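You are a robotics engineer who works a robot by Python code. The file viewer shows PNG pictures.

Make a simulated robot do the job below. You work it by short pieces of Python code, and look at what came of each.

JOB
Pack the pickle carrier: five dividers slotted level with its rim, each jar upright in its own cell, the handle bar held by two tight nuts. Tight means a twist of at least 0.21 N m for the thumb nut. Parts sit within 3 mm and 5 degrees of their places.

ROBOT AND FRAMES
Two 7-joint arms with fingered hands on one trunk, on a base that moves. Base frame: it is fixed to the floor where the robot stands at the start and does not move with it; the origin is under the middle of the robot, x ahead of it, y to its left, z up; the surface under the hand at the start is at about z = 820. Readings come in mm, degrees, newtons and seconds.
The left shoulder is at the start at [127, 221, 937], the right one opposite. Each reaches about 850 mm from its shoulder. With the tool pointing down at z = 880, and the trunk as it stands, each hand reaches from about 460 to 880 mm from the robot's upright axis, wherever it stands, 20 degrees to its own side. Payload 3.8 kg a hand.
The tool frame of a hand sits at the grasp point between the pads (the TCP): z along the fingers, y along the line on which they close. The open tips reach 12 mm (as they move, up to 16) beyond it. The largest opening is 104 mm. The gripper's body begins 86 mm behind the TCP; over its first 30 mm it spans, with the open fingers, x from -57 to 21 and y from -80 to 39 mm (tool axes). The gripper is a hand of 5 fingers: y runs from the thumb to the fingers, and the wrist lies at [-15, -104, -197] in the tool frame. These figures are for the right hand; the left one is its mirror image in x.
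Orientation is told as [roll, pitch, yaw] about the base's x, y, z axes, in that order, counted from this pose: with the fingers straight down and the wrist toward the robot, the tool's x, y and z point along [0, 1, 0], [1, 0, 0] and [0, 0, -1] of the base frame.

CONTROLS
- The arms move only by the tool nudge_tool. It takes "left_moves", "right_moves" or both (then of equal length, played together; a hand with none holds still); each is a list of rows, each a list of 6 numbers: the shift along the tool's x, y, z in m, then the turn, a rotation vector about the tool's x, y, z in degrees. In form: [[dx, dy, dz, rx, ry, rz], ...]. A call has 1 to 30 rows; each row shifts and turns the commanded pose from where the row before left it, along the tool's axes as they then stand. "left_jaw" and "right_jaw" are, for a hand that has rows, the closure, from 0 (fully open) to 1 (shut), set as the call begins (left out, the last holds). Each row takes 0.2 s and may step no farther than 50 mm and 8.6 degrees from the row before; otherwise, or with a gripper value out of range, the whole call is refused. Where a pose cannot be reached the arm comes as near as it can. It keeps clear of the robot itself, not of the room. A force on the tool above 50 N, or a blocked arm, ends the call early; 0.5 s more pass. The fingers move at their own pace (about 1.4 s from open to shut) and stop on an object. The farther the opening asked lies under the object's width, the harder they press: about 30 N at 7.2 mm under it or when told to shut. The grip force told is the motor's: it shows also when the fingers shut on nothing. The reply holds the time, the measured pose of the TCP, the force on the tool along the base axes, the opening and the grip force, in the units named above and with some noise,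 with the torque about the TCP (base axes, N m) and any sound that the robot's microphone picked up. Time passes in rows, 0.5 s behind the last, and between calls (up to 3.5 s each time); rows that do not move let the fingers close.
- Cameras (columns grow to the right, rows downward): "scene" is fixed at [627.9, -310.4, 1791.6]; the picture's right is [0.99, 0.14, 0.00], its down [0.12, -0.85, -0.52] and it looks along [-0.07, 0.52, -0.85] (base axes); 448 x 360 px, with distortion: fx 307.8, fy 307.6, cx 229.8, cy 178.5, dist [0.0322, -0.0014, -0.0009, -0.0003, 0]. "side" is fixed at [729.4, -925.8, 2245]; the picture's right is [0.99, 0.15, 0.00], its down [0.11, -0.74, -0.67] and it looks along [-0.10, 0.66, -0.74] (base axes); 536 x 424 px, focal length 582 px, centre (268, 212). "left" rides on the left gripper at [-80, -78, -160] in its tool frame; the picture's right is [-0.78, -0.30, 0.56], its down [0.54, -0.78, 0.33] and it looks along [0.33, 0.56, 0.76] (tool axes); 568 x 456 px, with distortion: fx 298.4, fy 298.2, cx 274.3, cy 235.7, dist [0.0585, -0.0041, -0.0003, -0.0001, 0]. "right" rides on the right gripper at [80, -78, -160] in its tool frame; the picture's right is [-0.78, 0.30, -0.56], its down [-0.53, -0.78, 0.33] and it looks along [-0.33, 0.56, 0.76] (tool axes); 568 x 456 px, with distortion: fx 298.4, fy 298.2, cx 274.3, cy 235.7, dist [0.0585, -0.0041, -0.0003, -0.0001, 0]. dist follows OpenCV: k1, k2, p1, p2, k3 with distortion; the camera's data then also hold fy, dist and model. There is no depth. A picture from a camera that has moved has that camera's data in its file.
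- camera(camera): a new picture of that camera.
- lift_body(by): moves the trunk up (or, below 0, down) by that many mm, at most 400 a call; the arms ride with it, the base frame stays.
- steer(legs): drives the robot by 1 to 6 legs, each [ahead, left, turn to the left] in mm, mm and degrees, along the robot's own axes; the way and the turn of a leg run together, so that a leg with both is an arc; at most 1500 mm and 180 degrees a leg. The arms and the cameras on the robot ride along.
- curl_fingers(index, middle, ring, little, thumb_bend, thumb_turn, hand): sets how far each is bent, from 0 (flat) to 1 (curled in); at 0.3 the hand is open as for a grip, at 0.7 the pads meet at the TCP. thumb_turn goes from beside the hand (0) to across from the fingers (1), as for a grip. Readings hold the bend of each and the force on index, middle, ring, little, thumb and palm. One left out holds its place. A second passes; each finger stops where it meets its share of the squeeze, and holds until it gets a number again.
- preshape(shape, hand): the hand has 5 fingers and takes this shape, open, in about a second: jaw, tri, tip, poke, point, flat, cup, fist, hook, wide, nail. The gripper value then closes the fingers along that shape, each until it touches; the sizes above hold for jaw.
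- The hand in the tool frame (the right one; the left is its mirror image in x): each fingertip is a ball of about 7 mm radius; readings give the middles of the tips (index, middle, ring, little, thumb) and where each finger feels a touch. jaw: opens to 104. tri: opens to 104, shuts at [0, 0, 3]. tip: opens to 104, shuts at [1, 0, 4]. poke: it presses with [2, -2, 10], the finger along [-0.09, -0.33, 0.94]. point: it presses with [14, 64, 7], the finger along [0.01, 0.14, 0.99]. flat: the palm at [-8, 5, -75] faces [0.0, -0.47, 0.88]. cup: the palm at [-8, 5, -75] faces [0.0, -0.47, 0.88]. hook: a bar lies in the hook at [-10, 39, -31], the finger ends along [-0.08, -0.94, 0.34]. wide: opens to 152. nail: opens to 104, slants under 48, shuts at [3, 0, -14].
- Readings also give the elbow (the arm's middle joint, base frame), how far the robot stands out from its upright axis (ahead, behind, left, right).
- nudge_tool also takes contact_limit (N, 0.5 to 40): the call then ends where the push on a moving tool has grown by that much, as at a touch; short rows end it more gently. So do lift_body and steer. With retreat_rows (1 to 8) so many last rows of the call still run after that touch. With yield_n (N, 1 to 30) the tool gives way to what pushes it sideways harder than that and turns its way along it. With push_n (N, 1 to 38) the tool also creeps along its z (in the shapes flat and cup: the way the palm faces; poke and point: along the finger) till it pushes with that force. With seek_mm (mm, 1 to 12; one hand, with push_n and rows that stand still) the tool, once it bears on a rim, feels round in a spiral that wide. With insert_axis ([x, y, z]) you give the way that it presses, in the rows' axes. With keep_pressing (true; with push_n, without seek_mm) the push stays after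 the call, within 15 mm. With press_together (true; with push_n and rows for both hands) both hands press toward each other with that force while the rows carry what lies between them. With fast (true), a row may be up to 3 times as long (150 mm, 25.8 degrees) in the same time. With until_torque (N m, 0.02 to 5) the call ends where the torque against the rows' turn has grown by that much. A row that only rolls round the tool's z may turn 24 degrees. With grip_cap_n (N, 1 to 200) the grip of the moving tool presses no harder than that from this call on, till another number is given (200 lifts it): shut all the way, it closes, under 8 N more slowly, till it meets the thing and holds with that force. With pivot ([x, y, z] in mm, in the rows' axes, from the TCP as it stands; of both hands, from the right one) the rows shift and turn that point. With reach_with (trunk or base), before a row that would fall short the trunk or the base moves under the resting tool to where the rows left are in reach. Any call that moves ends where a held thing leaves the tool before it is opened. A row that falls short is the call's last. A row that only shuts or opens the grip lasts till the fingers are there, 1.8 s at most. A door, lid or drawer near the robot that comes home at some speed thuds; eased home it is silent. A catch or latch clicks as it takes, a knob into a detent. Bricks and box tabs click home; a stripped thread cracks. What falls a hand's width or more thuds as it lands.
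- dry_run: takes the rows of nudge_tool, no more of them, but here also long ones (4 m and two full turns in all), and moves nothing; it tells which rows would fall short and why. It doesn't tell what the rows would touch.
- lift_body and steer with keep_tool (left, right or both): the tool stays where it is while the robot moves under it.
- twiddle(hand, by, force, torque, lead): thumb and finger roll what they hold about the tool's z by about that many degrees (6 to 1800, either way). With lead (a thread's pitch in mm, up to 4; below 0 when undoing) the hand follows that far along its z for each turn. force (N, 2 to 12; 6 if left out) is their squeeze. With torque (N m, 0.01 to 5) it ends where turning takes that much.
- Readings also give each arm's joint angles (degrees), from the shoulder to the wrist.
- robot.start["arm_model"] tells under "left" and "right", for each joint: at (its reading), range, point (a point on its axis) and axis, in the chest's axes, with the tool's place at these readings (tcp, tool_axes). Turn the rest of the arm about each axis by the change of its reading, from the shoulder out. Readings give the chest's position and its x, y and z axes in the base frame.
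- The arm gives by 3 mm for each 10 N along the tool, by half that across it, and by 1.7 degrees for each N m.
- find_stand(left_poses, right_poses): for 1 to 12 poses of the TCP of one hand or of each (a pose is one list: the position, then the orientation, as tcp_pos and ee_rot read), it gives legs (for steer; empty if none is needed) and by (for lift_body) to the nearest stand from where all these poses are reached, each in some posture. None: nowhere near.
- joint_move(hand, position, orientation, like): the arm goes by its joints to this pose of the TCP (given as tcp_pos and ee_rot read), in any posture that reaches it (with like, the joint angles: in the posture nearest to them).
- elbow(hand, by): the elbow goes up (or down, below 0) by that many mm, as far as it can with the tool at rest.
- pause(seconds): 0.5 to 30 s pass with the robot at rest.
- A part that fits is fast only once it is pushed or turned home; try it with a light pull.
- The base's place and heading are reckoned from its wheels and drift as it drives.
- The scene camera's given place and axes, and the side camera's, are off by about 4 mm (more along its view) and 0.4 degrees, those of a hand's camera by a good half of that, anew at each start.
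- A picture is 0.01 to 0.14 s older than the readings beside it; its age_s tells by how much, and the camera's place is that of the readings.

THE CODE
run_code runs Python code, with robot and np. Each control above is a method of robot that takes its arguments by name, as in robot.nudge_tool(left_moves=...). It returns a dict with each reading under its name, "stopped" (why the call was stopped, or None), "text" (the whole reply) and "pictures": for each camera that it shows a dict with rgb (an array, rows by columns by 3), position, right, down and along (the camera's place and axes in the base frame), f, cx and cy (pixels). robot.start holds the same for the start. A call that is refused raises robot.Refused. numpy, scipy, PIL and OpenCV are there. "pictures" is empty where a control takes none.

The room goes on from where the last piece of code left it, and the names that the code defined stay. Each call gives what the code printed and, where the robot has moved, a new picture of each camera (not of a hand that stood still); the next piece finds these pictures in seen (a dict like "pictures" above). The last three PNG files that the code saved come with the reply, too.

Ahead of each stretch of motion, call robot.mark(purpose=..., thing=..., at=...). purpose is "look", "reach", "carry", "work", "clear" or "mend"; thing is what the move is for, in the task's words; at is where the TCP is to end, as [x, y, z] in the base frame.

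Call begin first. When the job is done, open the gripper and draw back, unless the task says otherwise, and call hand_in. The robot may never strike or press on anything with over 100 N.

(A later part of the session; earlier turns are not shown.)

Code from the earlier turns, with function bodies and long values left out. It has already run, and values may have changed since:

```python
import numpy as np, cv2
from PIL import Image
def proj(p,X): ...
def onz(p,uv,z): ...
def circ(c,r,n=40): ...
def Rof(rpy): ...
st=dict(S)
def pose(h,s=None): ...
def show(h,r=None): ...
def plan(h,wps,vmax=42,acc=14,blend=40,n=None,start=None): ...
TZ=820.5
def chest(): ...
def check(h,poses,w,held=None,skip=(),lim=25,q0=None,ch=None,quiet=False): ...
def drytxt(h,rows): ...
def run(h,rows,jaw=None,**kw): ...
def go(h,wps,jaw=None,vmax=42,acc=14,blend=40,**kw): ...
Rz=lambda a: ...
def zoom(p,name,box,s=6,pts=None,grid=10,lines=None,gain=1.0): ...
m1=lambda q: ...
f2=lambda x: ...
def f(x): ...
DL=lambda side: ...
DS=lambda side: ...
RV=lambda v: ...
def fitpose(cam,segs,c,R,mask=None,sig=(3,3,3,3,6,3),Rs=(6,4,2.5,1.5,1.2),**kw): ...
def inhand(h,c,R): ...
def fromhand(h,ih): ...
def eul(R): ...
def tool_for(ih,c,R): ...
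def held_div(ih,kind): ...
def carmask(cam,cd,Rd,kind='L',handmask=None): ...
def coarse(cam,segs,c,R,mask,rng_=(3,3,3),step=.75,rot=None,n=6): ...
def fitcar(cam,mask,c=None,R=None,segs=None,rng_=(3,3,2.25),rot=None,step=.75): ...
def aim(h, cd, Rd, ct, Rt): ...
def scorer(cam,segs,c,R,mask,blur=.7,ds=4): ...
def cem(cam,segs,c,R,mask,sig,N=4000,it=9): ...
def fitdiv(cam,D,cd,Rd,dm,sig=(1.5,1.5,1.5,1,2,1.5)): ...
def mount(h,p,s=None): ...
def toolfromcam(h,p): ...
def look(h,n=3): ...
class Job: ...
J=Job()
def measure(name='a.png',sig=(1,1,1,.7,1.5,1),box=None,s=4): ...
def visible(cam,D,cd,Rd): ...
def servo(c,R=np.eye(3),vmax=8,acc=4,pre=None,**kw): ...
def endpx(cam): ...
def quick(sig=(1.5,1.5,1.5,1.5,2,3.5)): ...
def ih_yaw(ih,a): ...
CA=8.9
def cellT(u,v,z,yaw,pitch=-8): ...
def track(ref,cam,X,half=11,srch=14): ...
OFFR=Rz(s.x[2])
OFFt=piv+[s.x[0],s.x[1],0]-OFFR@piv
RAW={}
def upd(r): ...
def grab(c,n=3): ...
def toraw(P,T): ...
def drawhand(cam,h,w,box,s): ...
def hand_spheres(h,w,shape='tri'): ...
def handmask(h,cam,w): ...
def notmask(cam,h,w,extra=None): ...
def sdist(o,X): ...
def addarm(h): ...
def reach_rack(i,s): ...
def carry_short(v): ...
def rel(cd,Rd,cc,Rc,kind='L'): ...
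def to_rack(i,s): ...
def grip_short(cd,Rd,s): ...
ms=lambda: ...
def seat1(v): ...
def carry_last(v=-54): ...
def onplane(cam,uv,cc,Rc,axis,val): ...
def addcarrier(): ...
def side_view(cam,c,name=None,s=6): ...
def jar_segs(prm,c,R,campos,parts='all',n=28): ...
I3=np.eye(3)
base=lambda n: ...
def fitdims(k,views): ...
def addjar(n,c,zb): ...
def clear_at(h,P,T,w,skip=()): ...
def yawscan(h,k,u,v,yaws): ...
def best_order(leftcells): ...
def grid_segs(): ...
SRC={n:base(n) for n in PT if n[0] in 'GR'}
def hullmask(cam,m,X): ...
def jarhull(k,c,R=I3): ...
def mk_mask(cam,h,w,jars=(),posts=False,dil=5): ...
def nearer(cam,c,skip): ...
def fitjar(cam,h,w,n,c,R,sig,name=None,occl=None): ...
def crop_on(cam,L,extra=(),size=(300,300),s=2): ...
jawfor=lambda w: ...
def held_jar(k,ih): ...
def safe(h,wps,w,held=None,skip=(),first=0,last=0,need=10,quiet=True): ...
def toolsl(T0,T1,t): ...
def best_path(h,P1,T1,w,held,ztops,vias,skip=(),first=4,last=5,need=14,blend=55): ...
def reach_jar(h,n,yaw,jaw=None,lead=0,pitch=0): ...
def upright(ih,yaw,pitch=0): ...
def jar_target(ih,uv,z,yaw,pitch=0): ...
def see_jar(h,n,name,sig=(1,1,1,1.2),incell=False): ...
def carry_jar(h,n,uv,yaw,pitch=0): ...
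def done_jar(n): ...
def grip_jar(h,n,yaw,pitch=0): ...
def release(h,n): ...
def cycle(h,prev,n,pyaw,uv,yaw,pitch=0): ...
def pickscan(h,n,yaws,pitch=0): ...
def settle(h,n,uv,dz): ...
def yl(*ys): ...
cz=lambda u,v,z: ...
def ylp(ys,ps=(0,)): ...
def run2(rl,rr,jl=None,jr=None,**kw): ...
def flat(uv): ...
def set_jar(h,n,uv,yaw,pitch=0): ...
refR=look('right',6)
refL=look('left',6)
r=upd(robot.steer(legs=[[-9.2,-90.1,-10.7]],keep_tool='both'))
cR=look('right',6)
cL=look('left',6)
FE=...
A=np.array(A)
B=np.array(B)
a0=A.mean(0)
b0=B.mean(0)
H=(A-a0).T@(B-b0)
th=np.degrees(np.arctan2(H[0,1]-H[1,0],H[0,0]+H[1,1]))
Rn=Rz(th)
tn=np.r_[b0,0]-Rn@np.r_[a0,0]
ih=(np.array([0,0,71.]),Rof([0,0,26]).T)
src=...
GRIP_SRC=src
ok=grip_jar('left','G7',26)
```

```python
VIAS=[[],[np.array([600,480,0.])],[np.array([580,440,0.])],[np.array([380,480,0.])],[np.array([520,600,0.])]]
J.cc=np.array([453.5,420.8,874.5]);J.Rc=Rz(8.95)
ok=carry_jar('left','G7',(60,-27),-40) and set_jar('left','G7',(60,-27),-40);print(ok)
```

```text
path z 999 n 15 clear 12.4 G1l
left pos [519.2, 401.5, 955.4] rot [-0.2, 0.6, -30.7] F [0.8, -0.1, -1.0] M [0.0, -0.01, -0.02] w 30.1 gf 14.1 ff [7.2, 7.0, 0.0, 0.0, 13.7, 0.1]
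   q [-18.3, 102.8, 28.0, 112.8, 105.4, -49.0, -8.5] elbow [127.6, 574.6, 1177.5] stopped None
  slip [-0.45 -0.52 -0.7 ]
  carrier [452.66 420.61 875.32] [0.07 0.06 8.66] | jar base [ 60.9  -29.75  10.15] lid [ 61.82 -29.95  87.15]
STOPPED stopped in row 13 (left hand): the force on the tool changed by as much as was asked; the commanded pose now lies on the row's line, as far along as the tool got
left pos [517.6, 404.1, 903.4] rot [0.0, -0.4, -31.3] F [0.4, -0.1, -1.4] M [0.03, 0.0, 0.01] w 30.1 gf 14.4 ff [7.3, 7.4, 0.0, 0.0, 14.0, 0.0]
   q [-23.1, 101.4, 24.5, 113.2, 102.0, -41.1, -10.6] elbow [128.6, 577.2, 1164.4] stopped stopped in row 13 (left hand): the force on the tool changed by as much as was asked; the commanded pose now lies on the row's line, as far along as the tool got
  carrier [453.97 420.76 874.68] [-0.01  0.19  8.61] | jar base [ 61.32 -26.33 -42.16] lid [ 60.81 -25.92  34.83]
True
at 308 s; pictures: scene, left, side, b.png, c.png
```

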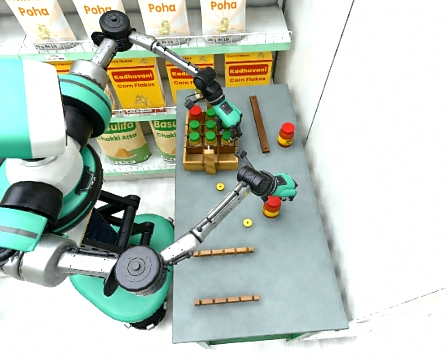

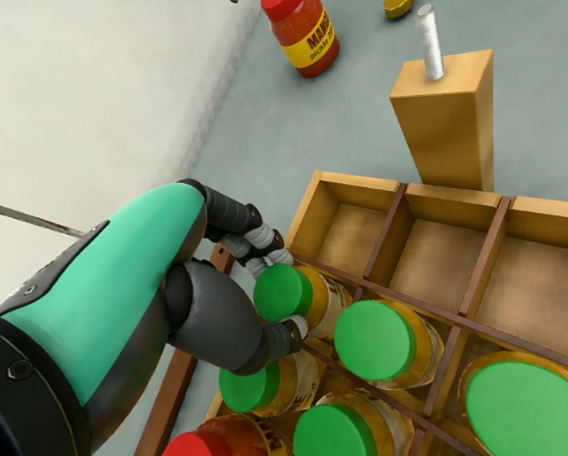

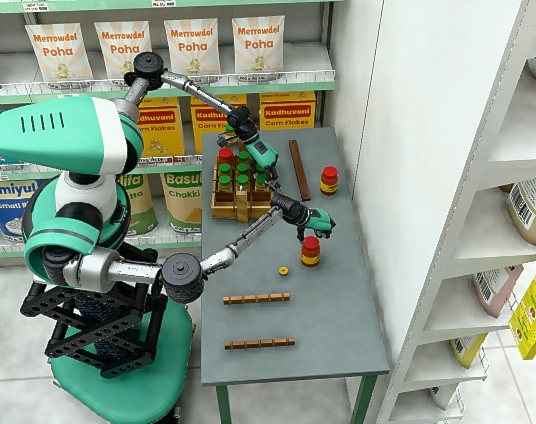

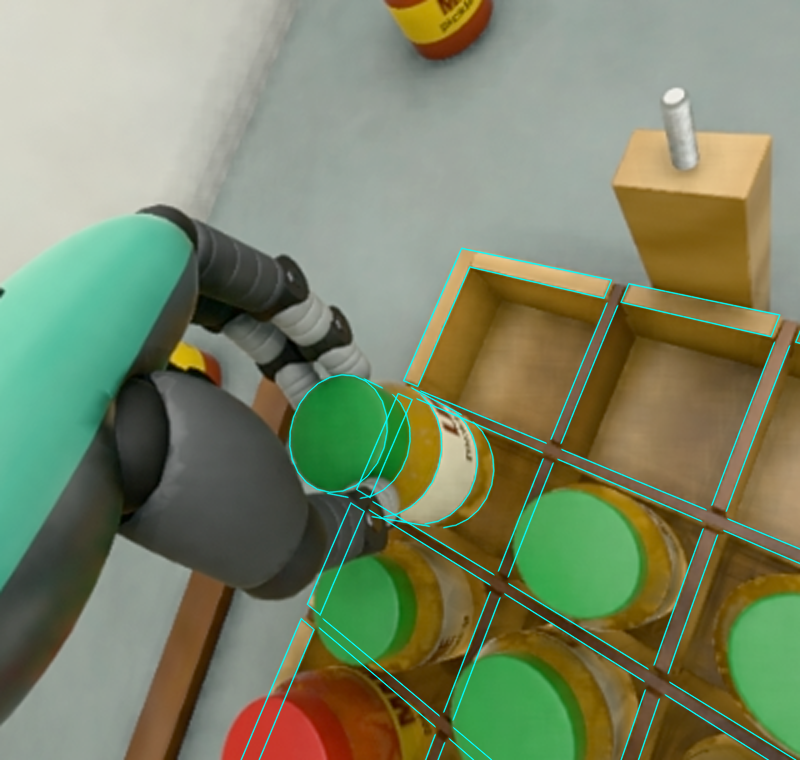

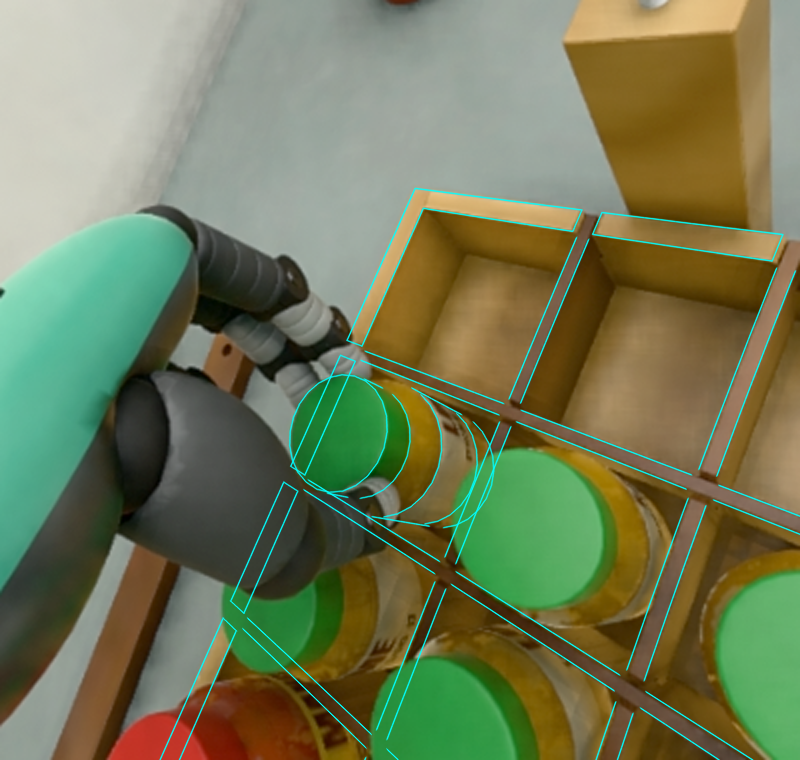

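```python
PIC_stud0=[(look('left',6),J.cc.copy(),J.Rc.copy())]
ok=release('left','G7')
pickscan('left','G8',(-15,0,10,20,30,45))
for y in (0,15,30):
    G=SRC['G8']+[0,0,71];Tq=Rof([0,0,y])
    rows=best_path('left',G+[0,0,34],Tq,44,None,(965,990,1015,1040),VIAS)
    if rows:
        p,T=pose('left');ps=[]
        for rw in rows:
            p=p+T@np.array(rw[:3])*1000;T=T@RV(rw[3:]);ps.append((p,T))
        check('left',ps+[(G,Tq)],50,lim=60,skip=('G8','G8l'))
```

```text
G8 -15:-3shelf/m33e0 0:21shelf/m36e0 10:39shelf/m35e0 20:48shelf/m31e0 30:47shelf/m28e0 45:48shelf/m25e0
  path z 965 n 13 clear 18.8 G7l
14 rows; q [-20.  49.  58. 105.  74. -82. -24.] elbow [  2. 519. 962.] margin (26, 6, 10) err 0.0 near {'wu1': (25.9, 0, (10, 32, 4)), 'D+': (26.4, 0, (0, -32, 3)), 'X0': (27.3, 0, (0, -32, 3)), 'X-': (26.9, 0, (-7, 32, 4)), 'G6': (19.8, 0, (0, -32, 3)), 'G6l': (13.5, 0, (0, -32, 3)), 'G4': (27.7, 0, (0, -32, 3)), 'G4l': (23.1, 0, (0, -34, -5)), 'G1': (21.4, 0, (0, -32, 3)), 'G1l': (15.9, 0, (0, -32, 3)), 'G7': (15.8, 0, (0, -32, 3)), 'G7l': (5.7, 0, (0, -32, 3)), 'R3l': (30.8, 4, (0, -32, 3)), 'G2l': (52.1, 4, (0, -32, 3)), 'R3': (50.0, 3, (0, -32, 3)), 'post1': (32.7, 5, (0, -34, -5)), 'stud1': (38.5, 5, (0, -36, -24)), 'shelf': (21.3, 13, (15, -104, -197))}
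  path z 965 n 13 clear 19.2 G7l
14 rows; q [-21.  46.  57. 111.  63. -80.  -7.] elbow [ -5. 511. 954.] margin (28, 6, 10) err 0.0 near {'wu1': (26.0, 0, (10, 32, 4)), 'D+': (26.5, 0, (0, -32, 3)), 'X0': (27.4, 0, (0, -32, 3)), 'X-': (27.0, 0, (-7, 32, 4)), 'G6': (19.9, 0, (0, -32, 3)), 'G6l': (13.5, 0, (0, -32, 3)), 'G4': (27.7, 0, (0, -32, 3)), 'G4l': (23.1, 0, (0, -34, -5)), 'G1': (21.5, 0, (0, -32, 3)), 'G1l': (15.9, 0, (0, -32, 3)), 'G7': (15.9, 0, (0, -32, 3)), 'G7l': (5.7, 0, (0, -32, 3)), 'R3l': (30.8, 4, (0, -32, 3)), 'G2l': (51.4, 4, (0, -32, 3)), 'R3': (50.3, 3, (0, -32, 3)), 'post1': (31.3, 5, (0, -34, -5)), 'stud1': (37.2, 5, (0, -36, -24)), 'shelf': (48.0, 13, (15, -104, -197))}
  path z 965 n 14 clear 19.2 G7l
15 rows; q [-22.  46.  56. 116.  53. -81.  12.] elbow [-10. 509. 954.] margin (27, 6, 11) err 0.0 near {'wu1': (25.4, 0, (10, 32, 4)), 'D+': (25.9, 0, (0, -32, 3)), 'X0': (26.8, 0, (0, -32, 3)), 'X-': (26.4, 0, (-7, 32, 4)), 'G6': (19.4, 0, (0, -32, 3)), 'G6l': (13.4, 0, (0, -32, 3)), 'G4': (27.4, 0, (0, -32, 3)), 'G4l': (23.0, 0, (0, -34, -5)), 'G1': (21.1, 0, (0, -32, 3)), 'G1l': (15.9, 0, (0, -32, 3)), 'G7': (15.3, 0, (0, -32, 3)), 'G7l': (5.6, 0, (0, -32, 3)), 'R3l': (30.2, 4, (0, -32, 3)), 'G2l': (50.5, 4, (0, -32, 3)), 'R3': (50.5, 4, (0, -32, 3)), 'post1': (30.8, 5, (0, -34, -5)), 'stud1': (38.7, 5, (0, -37, -34)), 'shelf': (47.2, 13, (36, 15, -90))}
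at 310 s; pictures: scene, left, side
```

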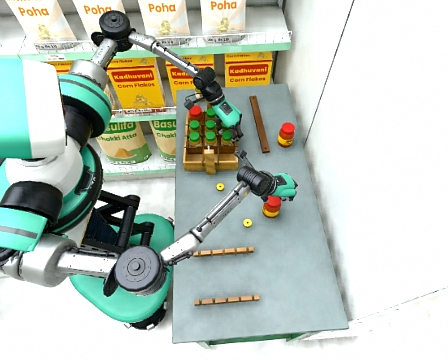

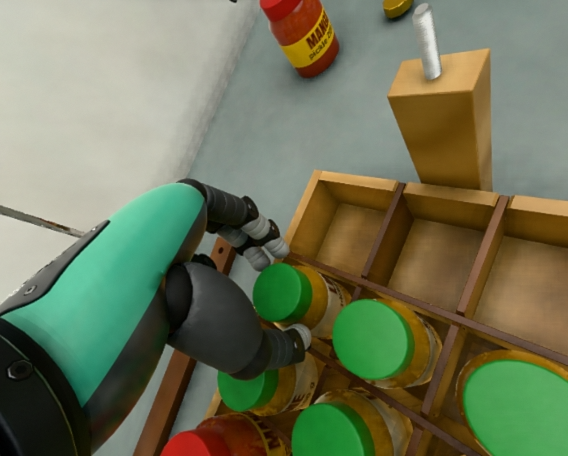

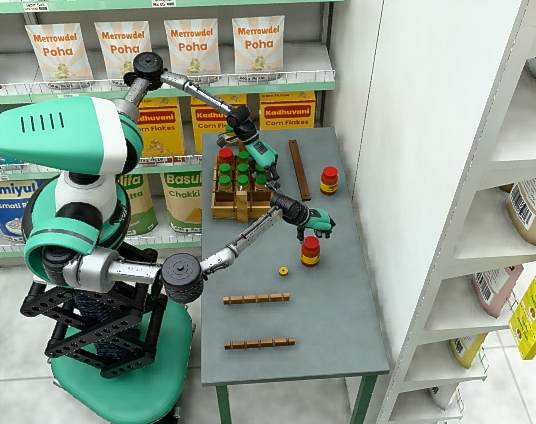

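```python
VIAS=[[],[np.array([350,520,0.])],[np.array([380,480,0.])],[np.array([520,600,0.])],[np.array([600,480,0.])]]
ok=cycle('left',None,'G8',20,(0,-87),-5);print(ok)
```

```text
G8 grip clearance (np.float64(48.39784750156872), 'shelf')
  path z 965 n 13 clear 18.7 G7l
left pos [367.3, 661.2, 926.5] rot [0.4, 0.0, 20.0] F [0.0, 0.0, -0.4] M [-0.01, -0.06, -0.01] w 43.7 gf 0.0 ff [0.0, 0.0, 0.0, 0.0, 0.0, 0.0]
   q [-19.4, 49.3, 59.8, 113.3, 61.5, -84.7, 0.8] elbow [4.6, 521.8, 967.9] stopped None
  jar at [366.13 660.75 821.96] vs [366.61 661.19 820.5 ]
left pos [365.4, 661.3, 894.2] rot [-0.0, 0.1, 20.0] F [0.4, -0.4, 0.5] M [-0.02, 0.01, 0.02] w 29.6 gf 18.1 ff [9.1, 9.0, 0.1, 0.0, 18.3, 0.1]
   q [-21.5, 46.3, 57.9, 113.1, 60.4, -80.3, -0.5] elbow [-9.5, 512.7, 952.3] stopped None
  held: moved [ 0.61 -0.45 -0.87] tilt [ 0.14 -0.2 ] in hand [ 0.53 -0.76 72.55]
  path z 1014 n 17 clear 16.3 G6l
left pos [464.2, 334.4, 955.6] rot [-0.4, 0.6, 3.7] F [-0.2, 0.4, -0.5] M [-0.06, 0.01, 0.0] w 29.1 gf 17.8 ff [9.2, 9.3, 0.0, 0.0, 18.1, 0.0]
   q [-20.8, 101.1, 35.8, 138.2, 68.5, -65.8, 61.6] elbow [128.2, 575.4, 1171.8] stopped None
  slip [ 0.47 -0.08 -0.88]
  carrier [453.2  421.05 875.56] [-0.18  0.18  8.72] | jar base [ -1.69 -87.1    7.25] lid [ -1.49 -87.92  84.25]
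STOPPED stopped in row 12 (left hand): the force on the tool changed by as much as was asked; the commanded pose now lies on the row's line, as far along as the tool got
left pos [466.4, 338.5, 905.0] rot [-0.2, 0.0, 3.6] F [0.5, -0.9, -1.5] M [0.02, -0.03, 0.03] w 29.1 gf 19.0 ff [9.3, 9.5, 0.0, 0.1, 18.4, 0.1]
   q [-26.4, 101.3, 30.5, 138.3, 57.5, -59.9, 66.4] elbow [132.3, 574.4, 1162.7] stopped stopped in row 12 (left hand): the force on the tool changed by as much as was asked; the commanded pose now lies on the row's line, as far along as the tool got
  carrier [453.17 421.05 875.08] [0.04 0.14 8.69] | jar base [  2.08 -84.19 -43.13] lid [  1.58 -84.78  33.87]
False
at 323 s; pictures: scene, left, side, a.png, b.png, c.png
```

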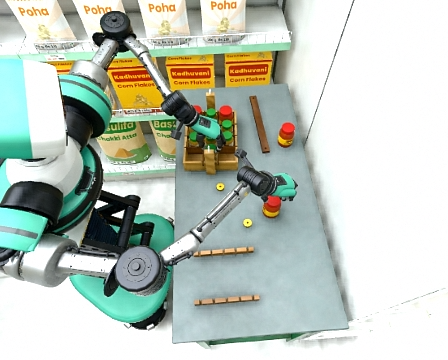

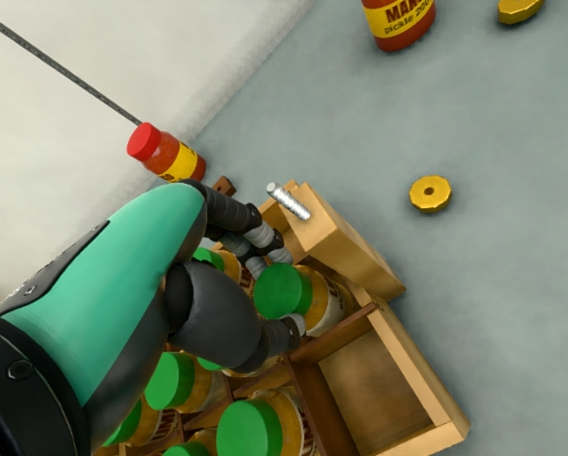

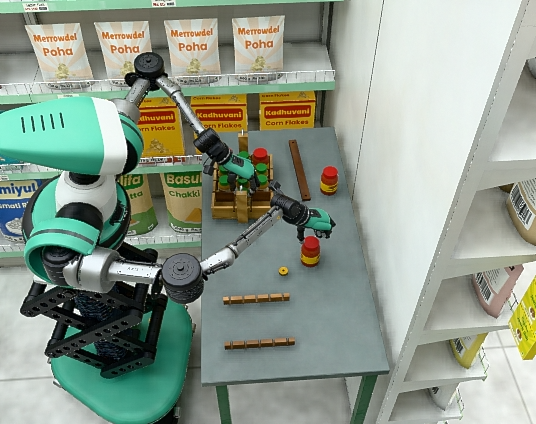

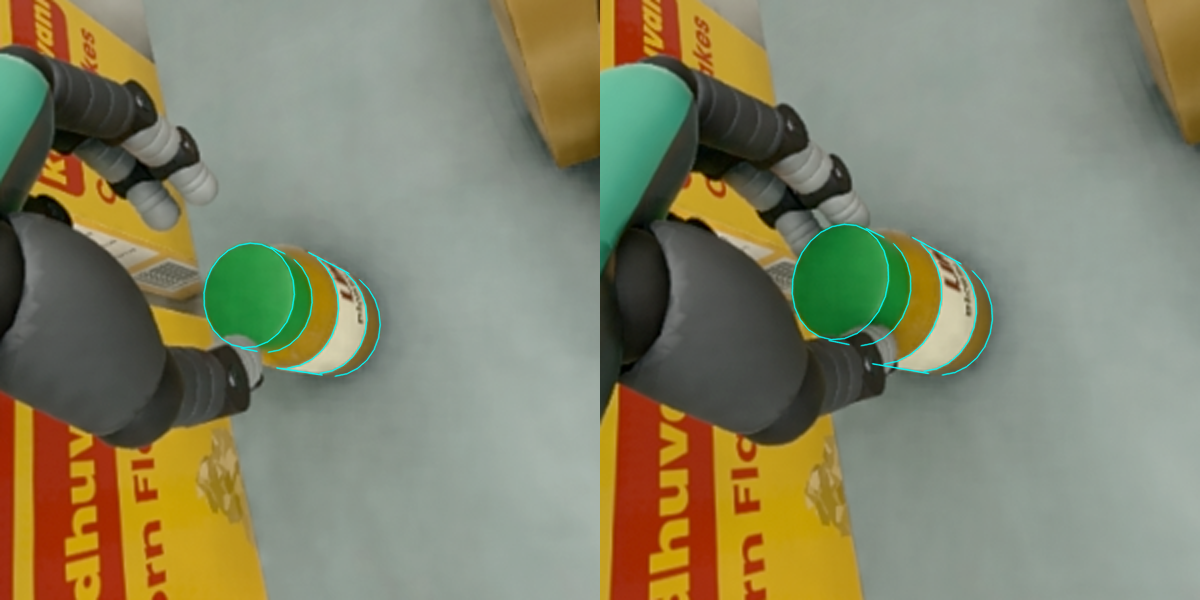

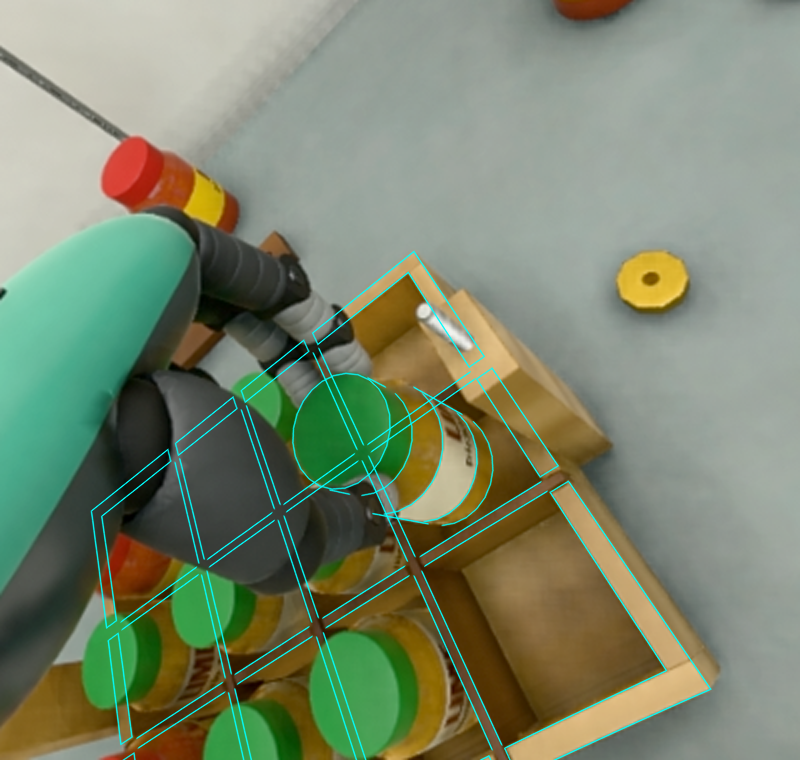

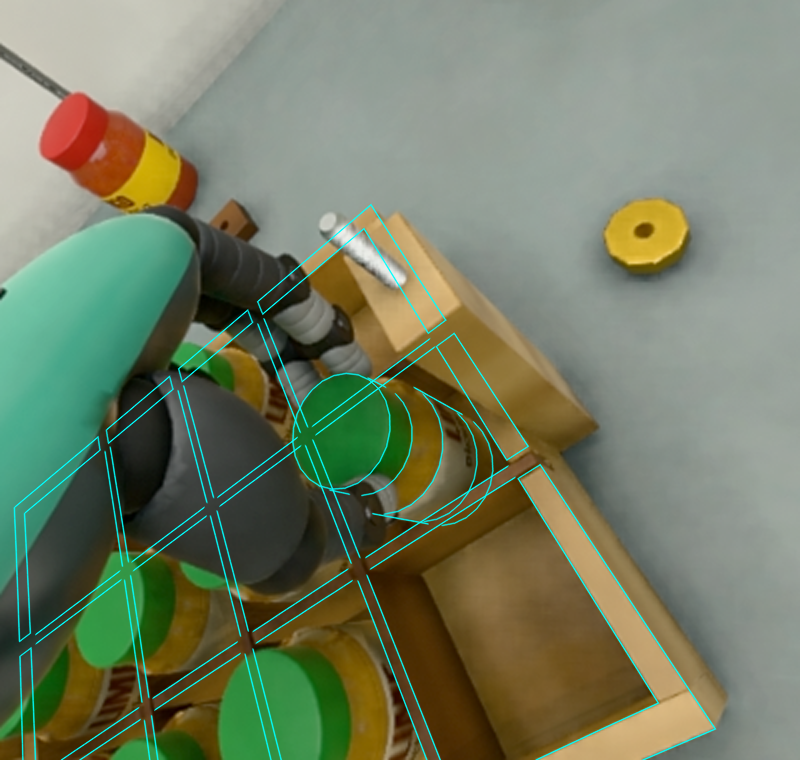

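```python
PIC_stud0.append((look('left',6),J.cc.copy(),J.Rc.copy()))
settle('left','G8',(-0.6,-87.8),-1.2)
```

```text
left pos [464.3, 334.0, 904.1] rot [-0.5, -0.2, 4.0] F [0.8, -0.1, 1.1] M [0.03, 0.0, 0.07] w 29.1 gf 19.1 ff [9.3, 9.8, 0.0, 0.0, 18.5, 0.0]
   q [-26.5, 101.6, 30.6, 138.9, 57.0, -60.1, 67.8] elbow [134.7, 577.6, 1163.5] stopped None
  carrier [452.27 421.24 875.89] [-0.01  0.11  8.7 ] | jar base [ -0.42 -87.52 -43.39] lid [ -0.98 -87.78  33.61]
at 324 s; pictures: scene, left, side, c.png
```

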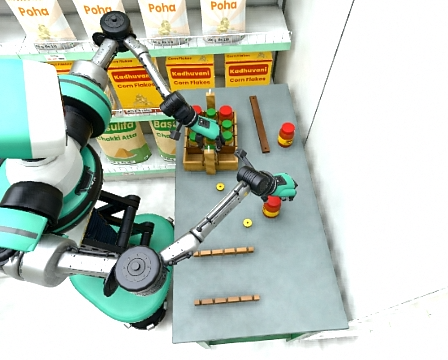

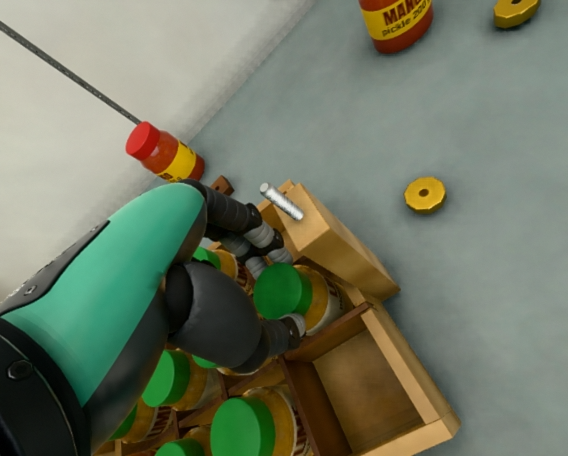

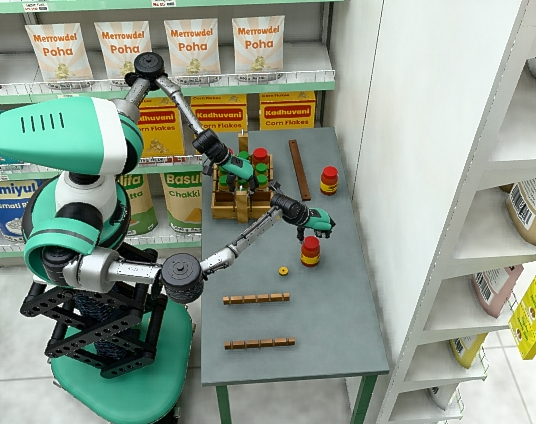

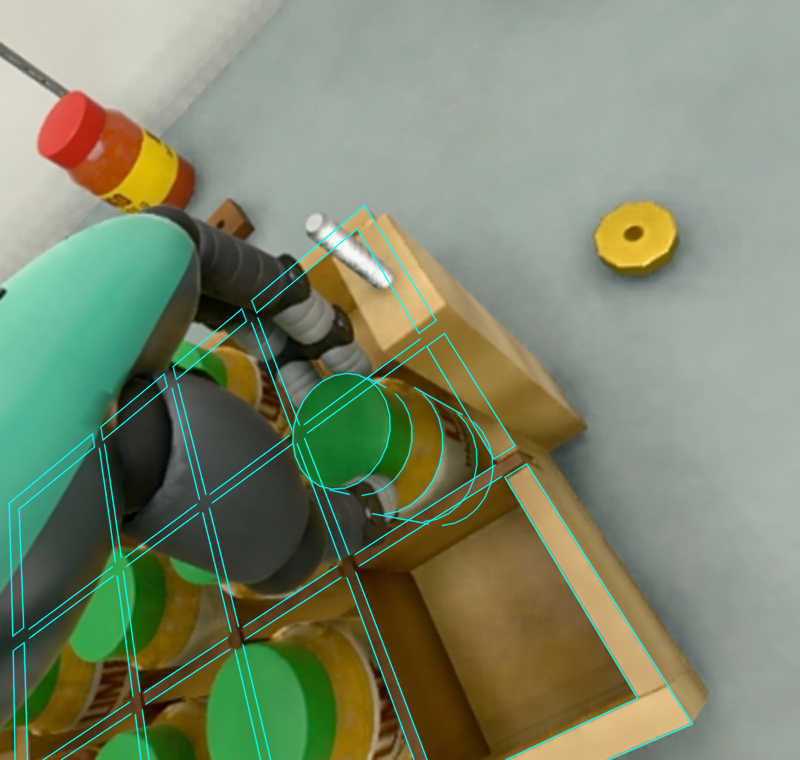

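```python
pickscan('left','R4',(-30,-15,0,15))
VIAS=[[],[np.array([600,400,0.])],[np.array([560,380,0.])]]
ok=release('left','G8') and reach_jar('left','R4',-5,jaw=jawfor(58)) and grip_jar('left','R4',-5) and carry_jar('left','R4',(60,-87),-42);print(ok)
```

```text
R4 -30:32wall/m0e70 -15:27wall/m0e0 0:25wall/m5e0 15:27wall/m4e0
R4 grip clearance (np.float64(25.09134353049498), 'wall')
  path z 965 n 12 clear 20.7 G8l
left pos [737.7, 468.7, 937.1] rot [-0.3, 0.1, -5.1] F [-0.1, 0.0, 0.0] M [0.01, -0.02, -0.02] w 57.8 gf 0.1 ff [0.0, 0.0, 0.0, 0.0, 0.0, 0.1]
   q [-63.1, 139.4, 55.9, 52.1, 117.8, -44.0, -5.1] elbow [309.9, 475.0, 1175.2] stopped None
  jar at [735.42 467.68 820.84] vs [737.41 468.94 820.5 ]
left pos [736.4, 468.0, 906.2] rot [0.2, 0.2, -4.6] F [-0.5, -0.3, 0.7] M [0.0, 0.02, -0.01] w 40.3 gf 23.9 ff [10.9, 12.2, 0.0, 0.1, 24.2, 0.1]
   q [-65.5, 139.4, 54.7, 53.3, 116.6, -40.3, -3.5] elbow [309.6, 476.9, 1165.4] stopped None
  held: moved [-0.11  0.21  0.93] tilt [-0.15  0.25] in hand [-0.56 -2.15 83.38]
  path z 1011 n 13 clear 12.1 G7l
STOPPED stopped in row 7 (left hand): the held thing left the tool; the commanded pose is now the measured one
left pos [703.7, 446.6, 1000.8] rot [0.5, 0.0, -9.9] F [0.3, 0.3, -0.2] M [0.02, 0.01, 0.02] w 0.0 gf 0.1 ff [0.0, 0.0, 0.0, 0.0, 0.0, 0.0]
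   q [-50.8, 132.6, 53.8, 67.3, 113.7, -48.4, -1.6] elbow [270.9, 497.8, 1210.9] stopped stopped in row 7 (left hand): the held thing left the tool; the commanded pose is now the measured one
False
at 334 s; pictures: scene, left, side, a.png
```

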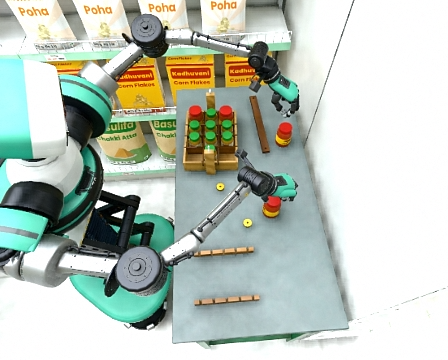

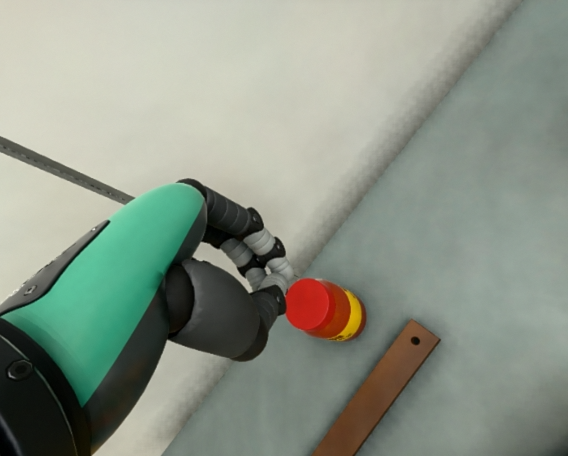

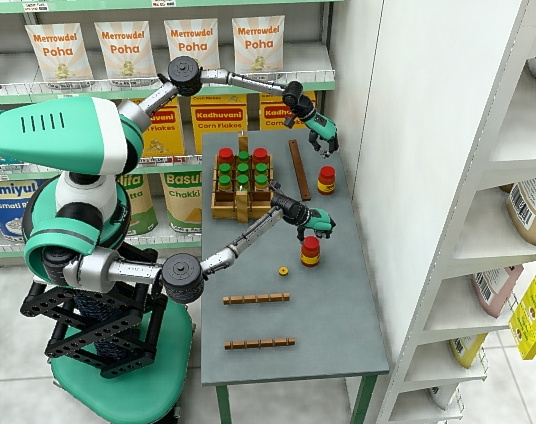

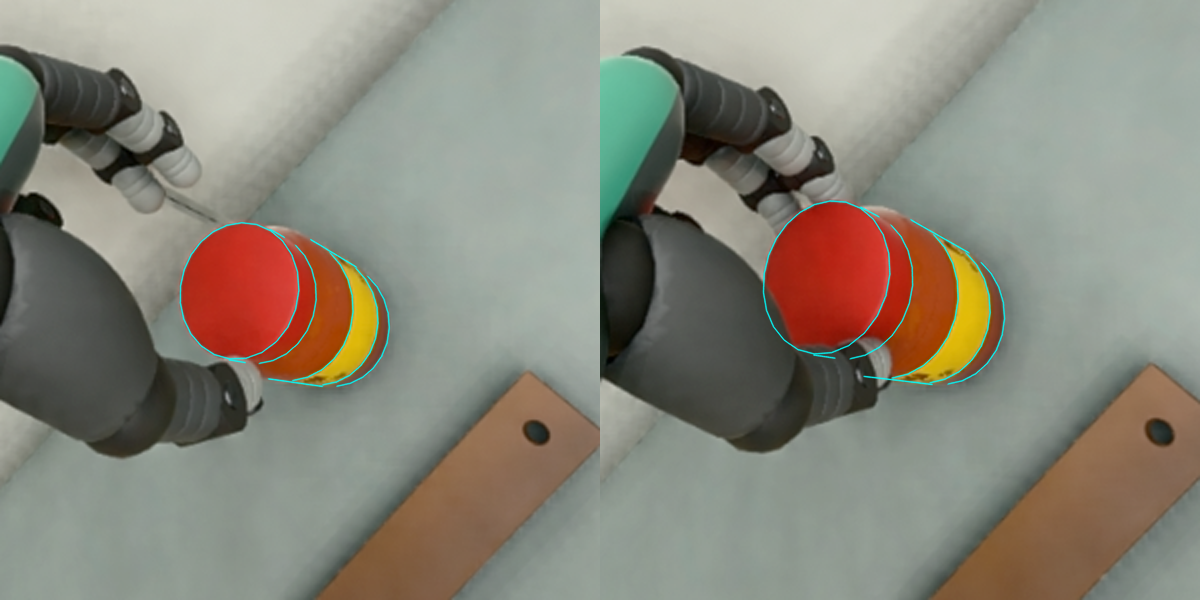

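```python
print({k:RAW[k] for k in ('left_bend','left_fingertips','left_shape')})
cam=look('left',6)
c0=np.ravel(onz(cam,np.array([309.5,304.]),TZ+89.3));print(c0)
SRC['R4']=np.array([c0[0],c0[1],TZ])
c,R,L=fitjar(cam,'left',0,'R4',SRC['R4'],I3,(2,2,1.5,1.));print(c,eul(R))
Image.fromarray(crop_on(cam,L)).save('a.png')
SRC['R4']=np.array([c[0],c[1],TZ]);addjar('R4',SRC['R4'],TZ)
p=grab('side',6);zoom(p,'b.png',(290,120,370,210),8,lines=[circ(SRC['R4']+[0,0,89.3],24),circ(SRC['R4'],28)])
zoom(cam,'c.png',(220,230,380,360),6)
pickscan('left','R4',(-15,-5,5,15))
```

```text
{'left_bend': [0.71, 0.72, 1.0, 1.0, 0.65, 1.0], 'left_fingertips': [[-7.3, 9.7, 1.4], [9.8, 8.2, -2.3], [24.9, -9.4, -63.5], [35.9, -7.8, -70.6], [-1.7, 1.6, -6.5]], 'left_shape': 'fingers'}
[723.91 465.81 909.8 ]
[727.93 469.11 819.7 ] [-0.04  0.04  0.  ]
R4 -15:36wall/m3e0 -5:34wall/m6e0 5:34wall/m7e0 15:36wall/m6e0
at 334 s; pictures: a.png, b.png, c.png
```

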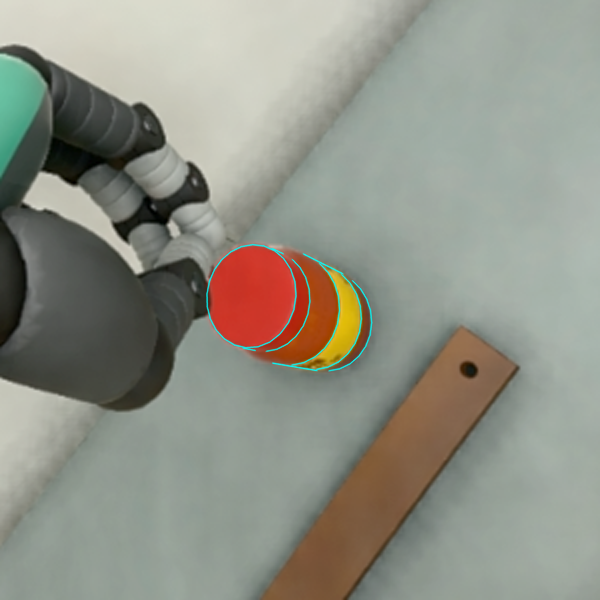

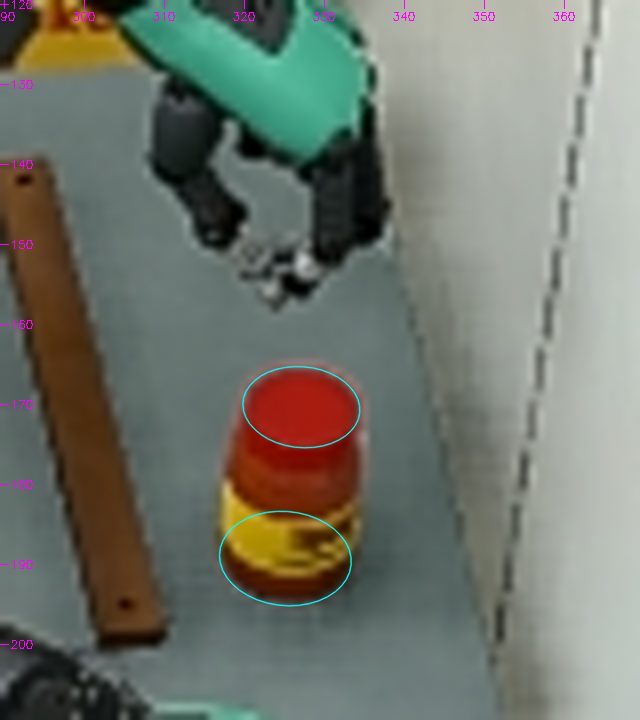

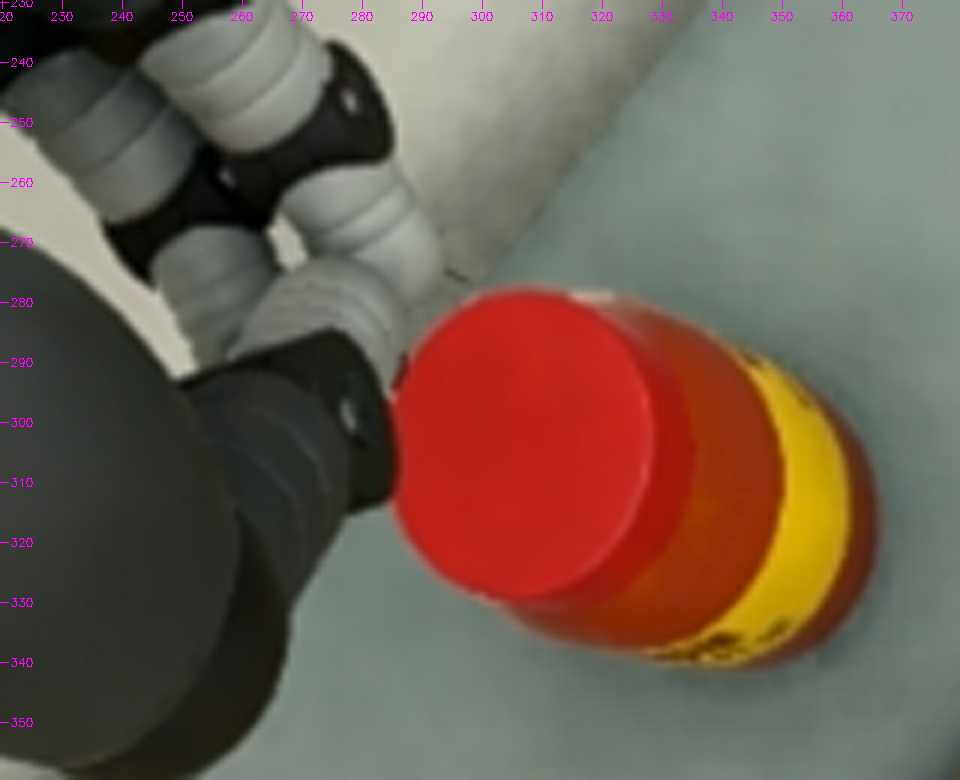

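```python
h='left';n='R4';Tq=Rof([0,0,-3]);G=SRC[n]+[0,0,81.5]+Tq@np.array([0,1.5,0])
robot.mark(purpose='mend',thing='jar',at=G.round().tolist())
rows=plan(h,[(G+[0,0,36],Tq)],vmax=12,acc=5)[0];print(len(rows),drytxt(h,rows))
r=run(h,rows,jaw=jawfor(64));show(h);print(RAW['left_fingertips'])
cam=look(h);c,R,L=fitjar(cam,h,st[h+'_grip_width'],n,SRC[n],I3,(2,2,1.5,.1));print(c);Image.fromarray(crop_on(cam,L)).save('a.png')
```

```text
8 every row is in reach
left pos [726.0, 470.4, 939.7] rot [-0.2, 0.1, -2.8] F [-0.7, -0.3, 0.4] M [0.01, 0.04, -0.02] w 62.3 gf 0.1 ff [0.0, 0.0, 0.0, 0.0, 0.1, 0.1]
   q [-59.5, 137.1, 52.6, 58.2, 114.4, -42.6, 1.5] elbow [301.4, 487.2, 1184.5] stopped None
[[-8.9, 39.0, 4.5], [9.0, 39.7, 3.9], [25.0, -7.0, -55.5], [36.7, -9.4, -62.2], [0.7, -40.2, 3.5]]
[726.75 468.85 820.83]
at 336 s; pictures: scene, left, side, a.png
```

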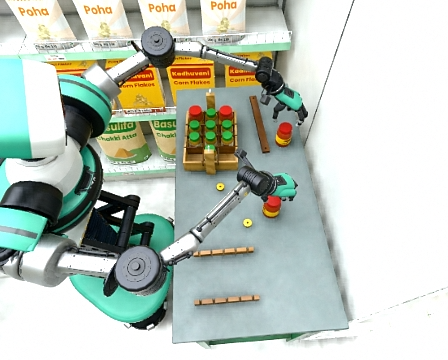

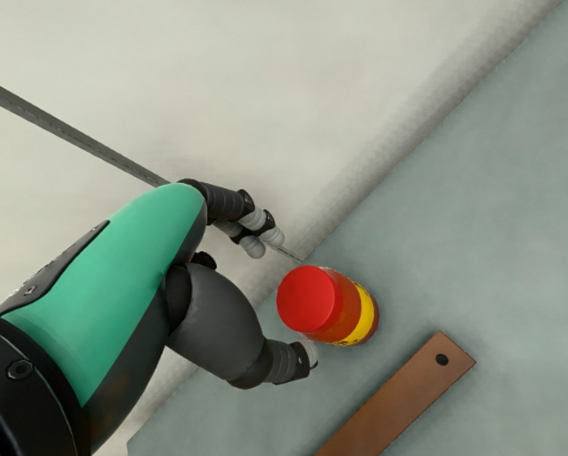

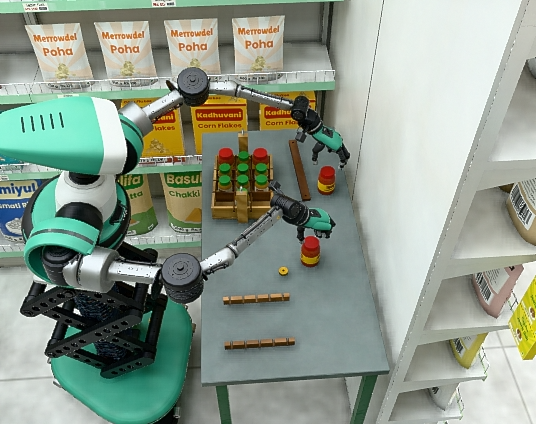

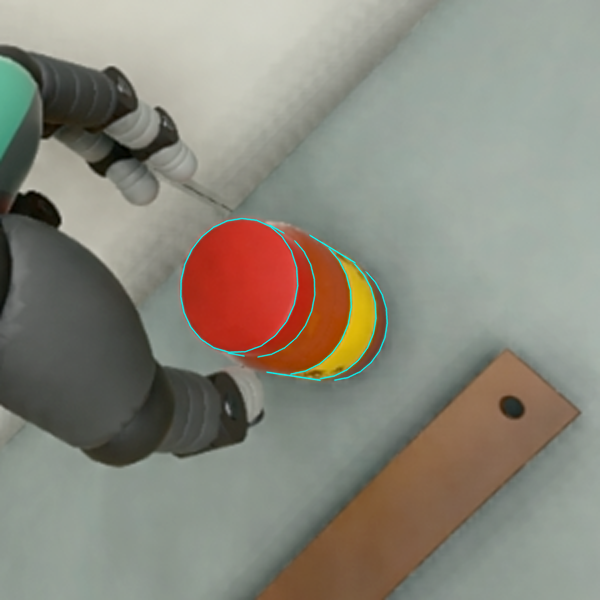

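```python
G=np.array([c[0],c[1],TZ+82])+Tq@np.array([0,1.5,0])
go(h,[(G,Tq)],vmax=12,acc=5)
run(h,[[0]*6],jaw=1.0,grip_cap_n=20);show(h);print(RAW['left_fingertips'],RAW.get('left_touch'))
r=upd(robot.curl_fingers(ring=1.0,hand=h));show(h);print(RAW['left_fingertips'],RAW['left_bend'],RAW.get('left_touch'))
cam=look(h);c2,R2,L=fitjar(cam,h,48,n,c,I3,(1.5,1.5,1,1.5));J.ih=inhand(h,c2,R2);print(c2,eul(R2),J.ih[0]);Image.fromarray(crop_on(cam,L)).save('a.png')
camA=cam
```

```text
left pos [729.0, 468.3, 903.6] rot [-0.2, 0.1, -2.8] F [1.2, -0.3, -0.2] M [0.0, 0.01, 0.03] w 38.6 gf 19.7 ff [9.3, 9.4, 0.1, 0.0, 18.1, 0.1]
   q [-63.4, 137.7, 52.3, 57.7, 114.2, -38.7, 1.7] elbow [303.8, 483.4, 1170.4] stopped None
[[-8.8, 24.4, 3.5], [7.6, 26.2, 2.8], [25.2, -6.5, -61.0], [36.6, -7.0, -64.9], [-0.4, -29.5, 2.7]] [[-7.5, 21.2, 3.7], [6.9, 22.1, 3.6], None, None, [-0.1, -24.9, 2.4]]
left pos [729.0, 468.2, 903.6] rot [-0.2, 0.2, -2.8] F [-0.3, 0.1, -0.3] M [0.01, 0.01, -0.05] w 40.3 gf 19.3 ff [9.6, 9.6, 0.0, 0.1, 18.8, 0.0]
   q [-63.4, 137.8, 52.3, 57.6, 114.2, -38.8, 1.6] elbow [303.8, 483.4, 1170.4] stopped None
[[-8.8, 24.4, 3.5], [7.6, 26.2, 2.8], [24.6, -9.2, -61.7], [36.0, -6.6, -68.6], [-0.4, -29.5, 2.7]] [0.56, 0.56, 1.0, 1.0, 0.55, 1.0] [[-7.8, 20.9, 3.5], [6.7, 21.8, 5.1], None, None, [0.2, -25.0, 3.3]]
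[728.88 467.6  820.85] [-0.08 -0.13 -0.  ] [ 0.63 -1.25 81.38]
at 341 s; pictures: scene, left, side, a.png
```

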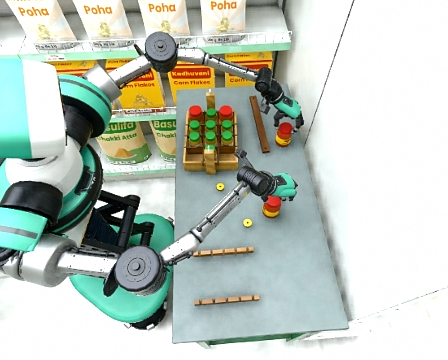

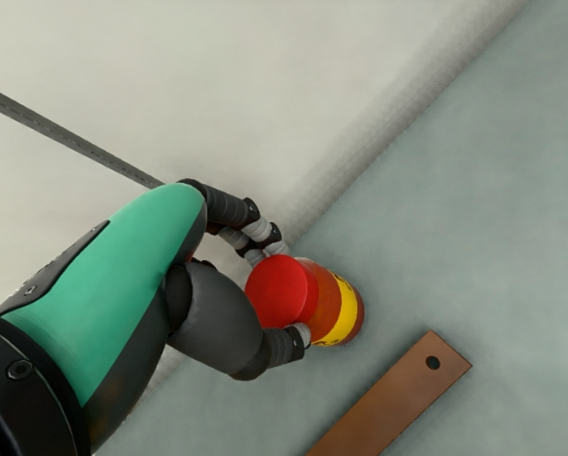

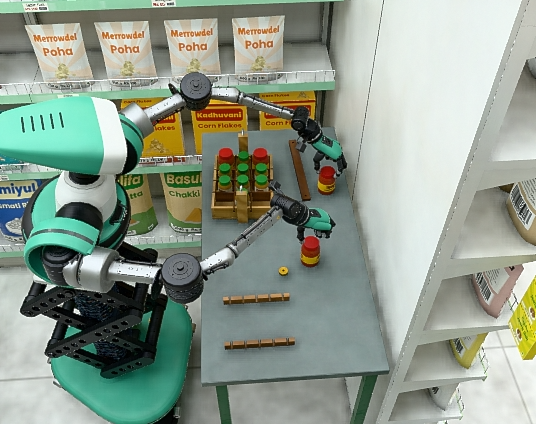

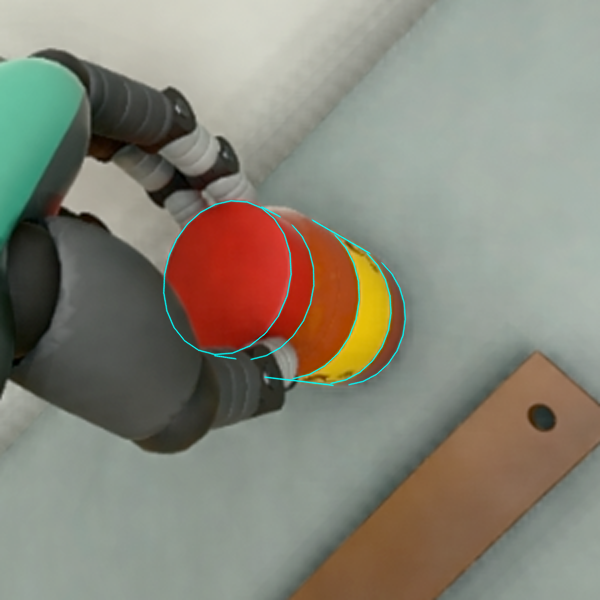

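```python
robot.mark(purpose='carry',thing='jar',at=cz(60,-87,37).round().tolist())
p,T=pose(h);r=go(h,[(p+[0,0,18],T)],vmax=6,acc=2.5);show(h);print(RAW['left_fingertips'],RAW.get('left_touch'))
cam=look(h);c,R=fromhand(h,J.ih);c2,R2,L=fitjar(cam,h,48,n,c,R,(1.5,1.5,1.5,1.5));print('slip',inhand(h,c2,R2)[0]-J.ih[0],eul(R2))
Image.fromarray(np.hstack([zoom(camA,None,(230,220,380,370),4),zoom(cam,None,(230,220,380,370),4)])).save('a.png')
```

```text
left pos [728.1, 468.4, 920.9] rot [-0.1, -0.2, -2.7] F [-0.5, 0.2, -2.5] M [-0.02, 0.01, 0.0] w 40.3 gf 19.3 ff [9.5, 9.8, 0.0, 0.0, 18.7, 0.1]
   q [-61.5, 137.4, 52.4, 58.2, 114.0, -40.1, 1.9] elbow [300.2, 483.4, 1177.9] stopped None
[[-8.8, 24.4, 3.5], [7.6, 26.2, 2.8], [24.6, -9.2, -61.7], [36.0, -6.6, -68.6], [-0.4, -29.5, 2.7]] [[-8.6, 20.6, 4.1], [6.9, 22.1, 4.1], None, None, [0.7, -25.2, 2.7]]
slip [0.18 0.26 0.15] [ 0.14 -0.76  0.13]
at 342 s; pictures: scene, left, side, a.png
```

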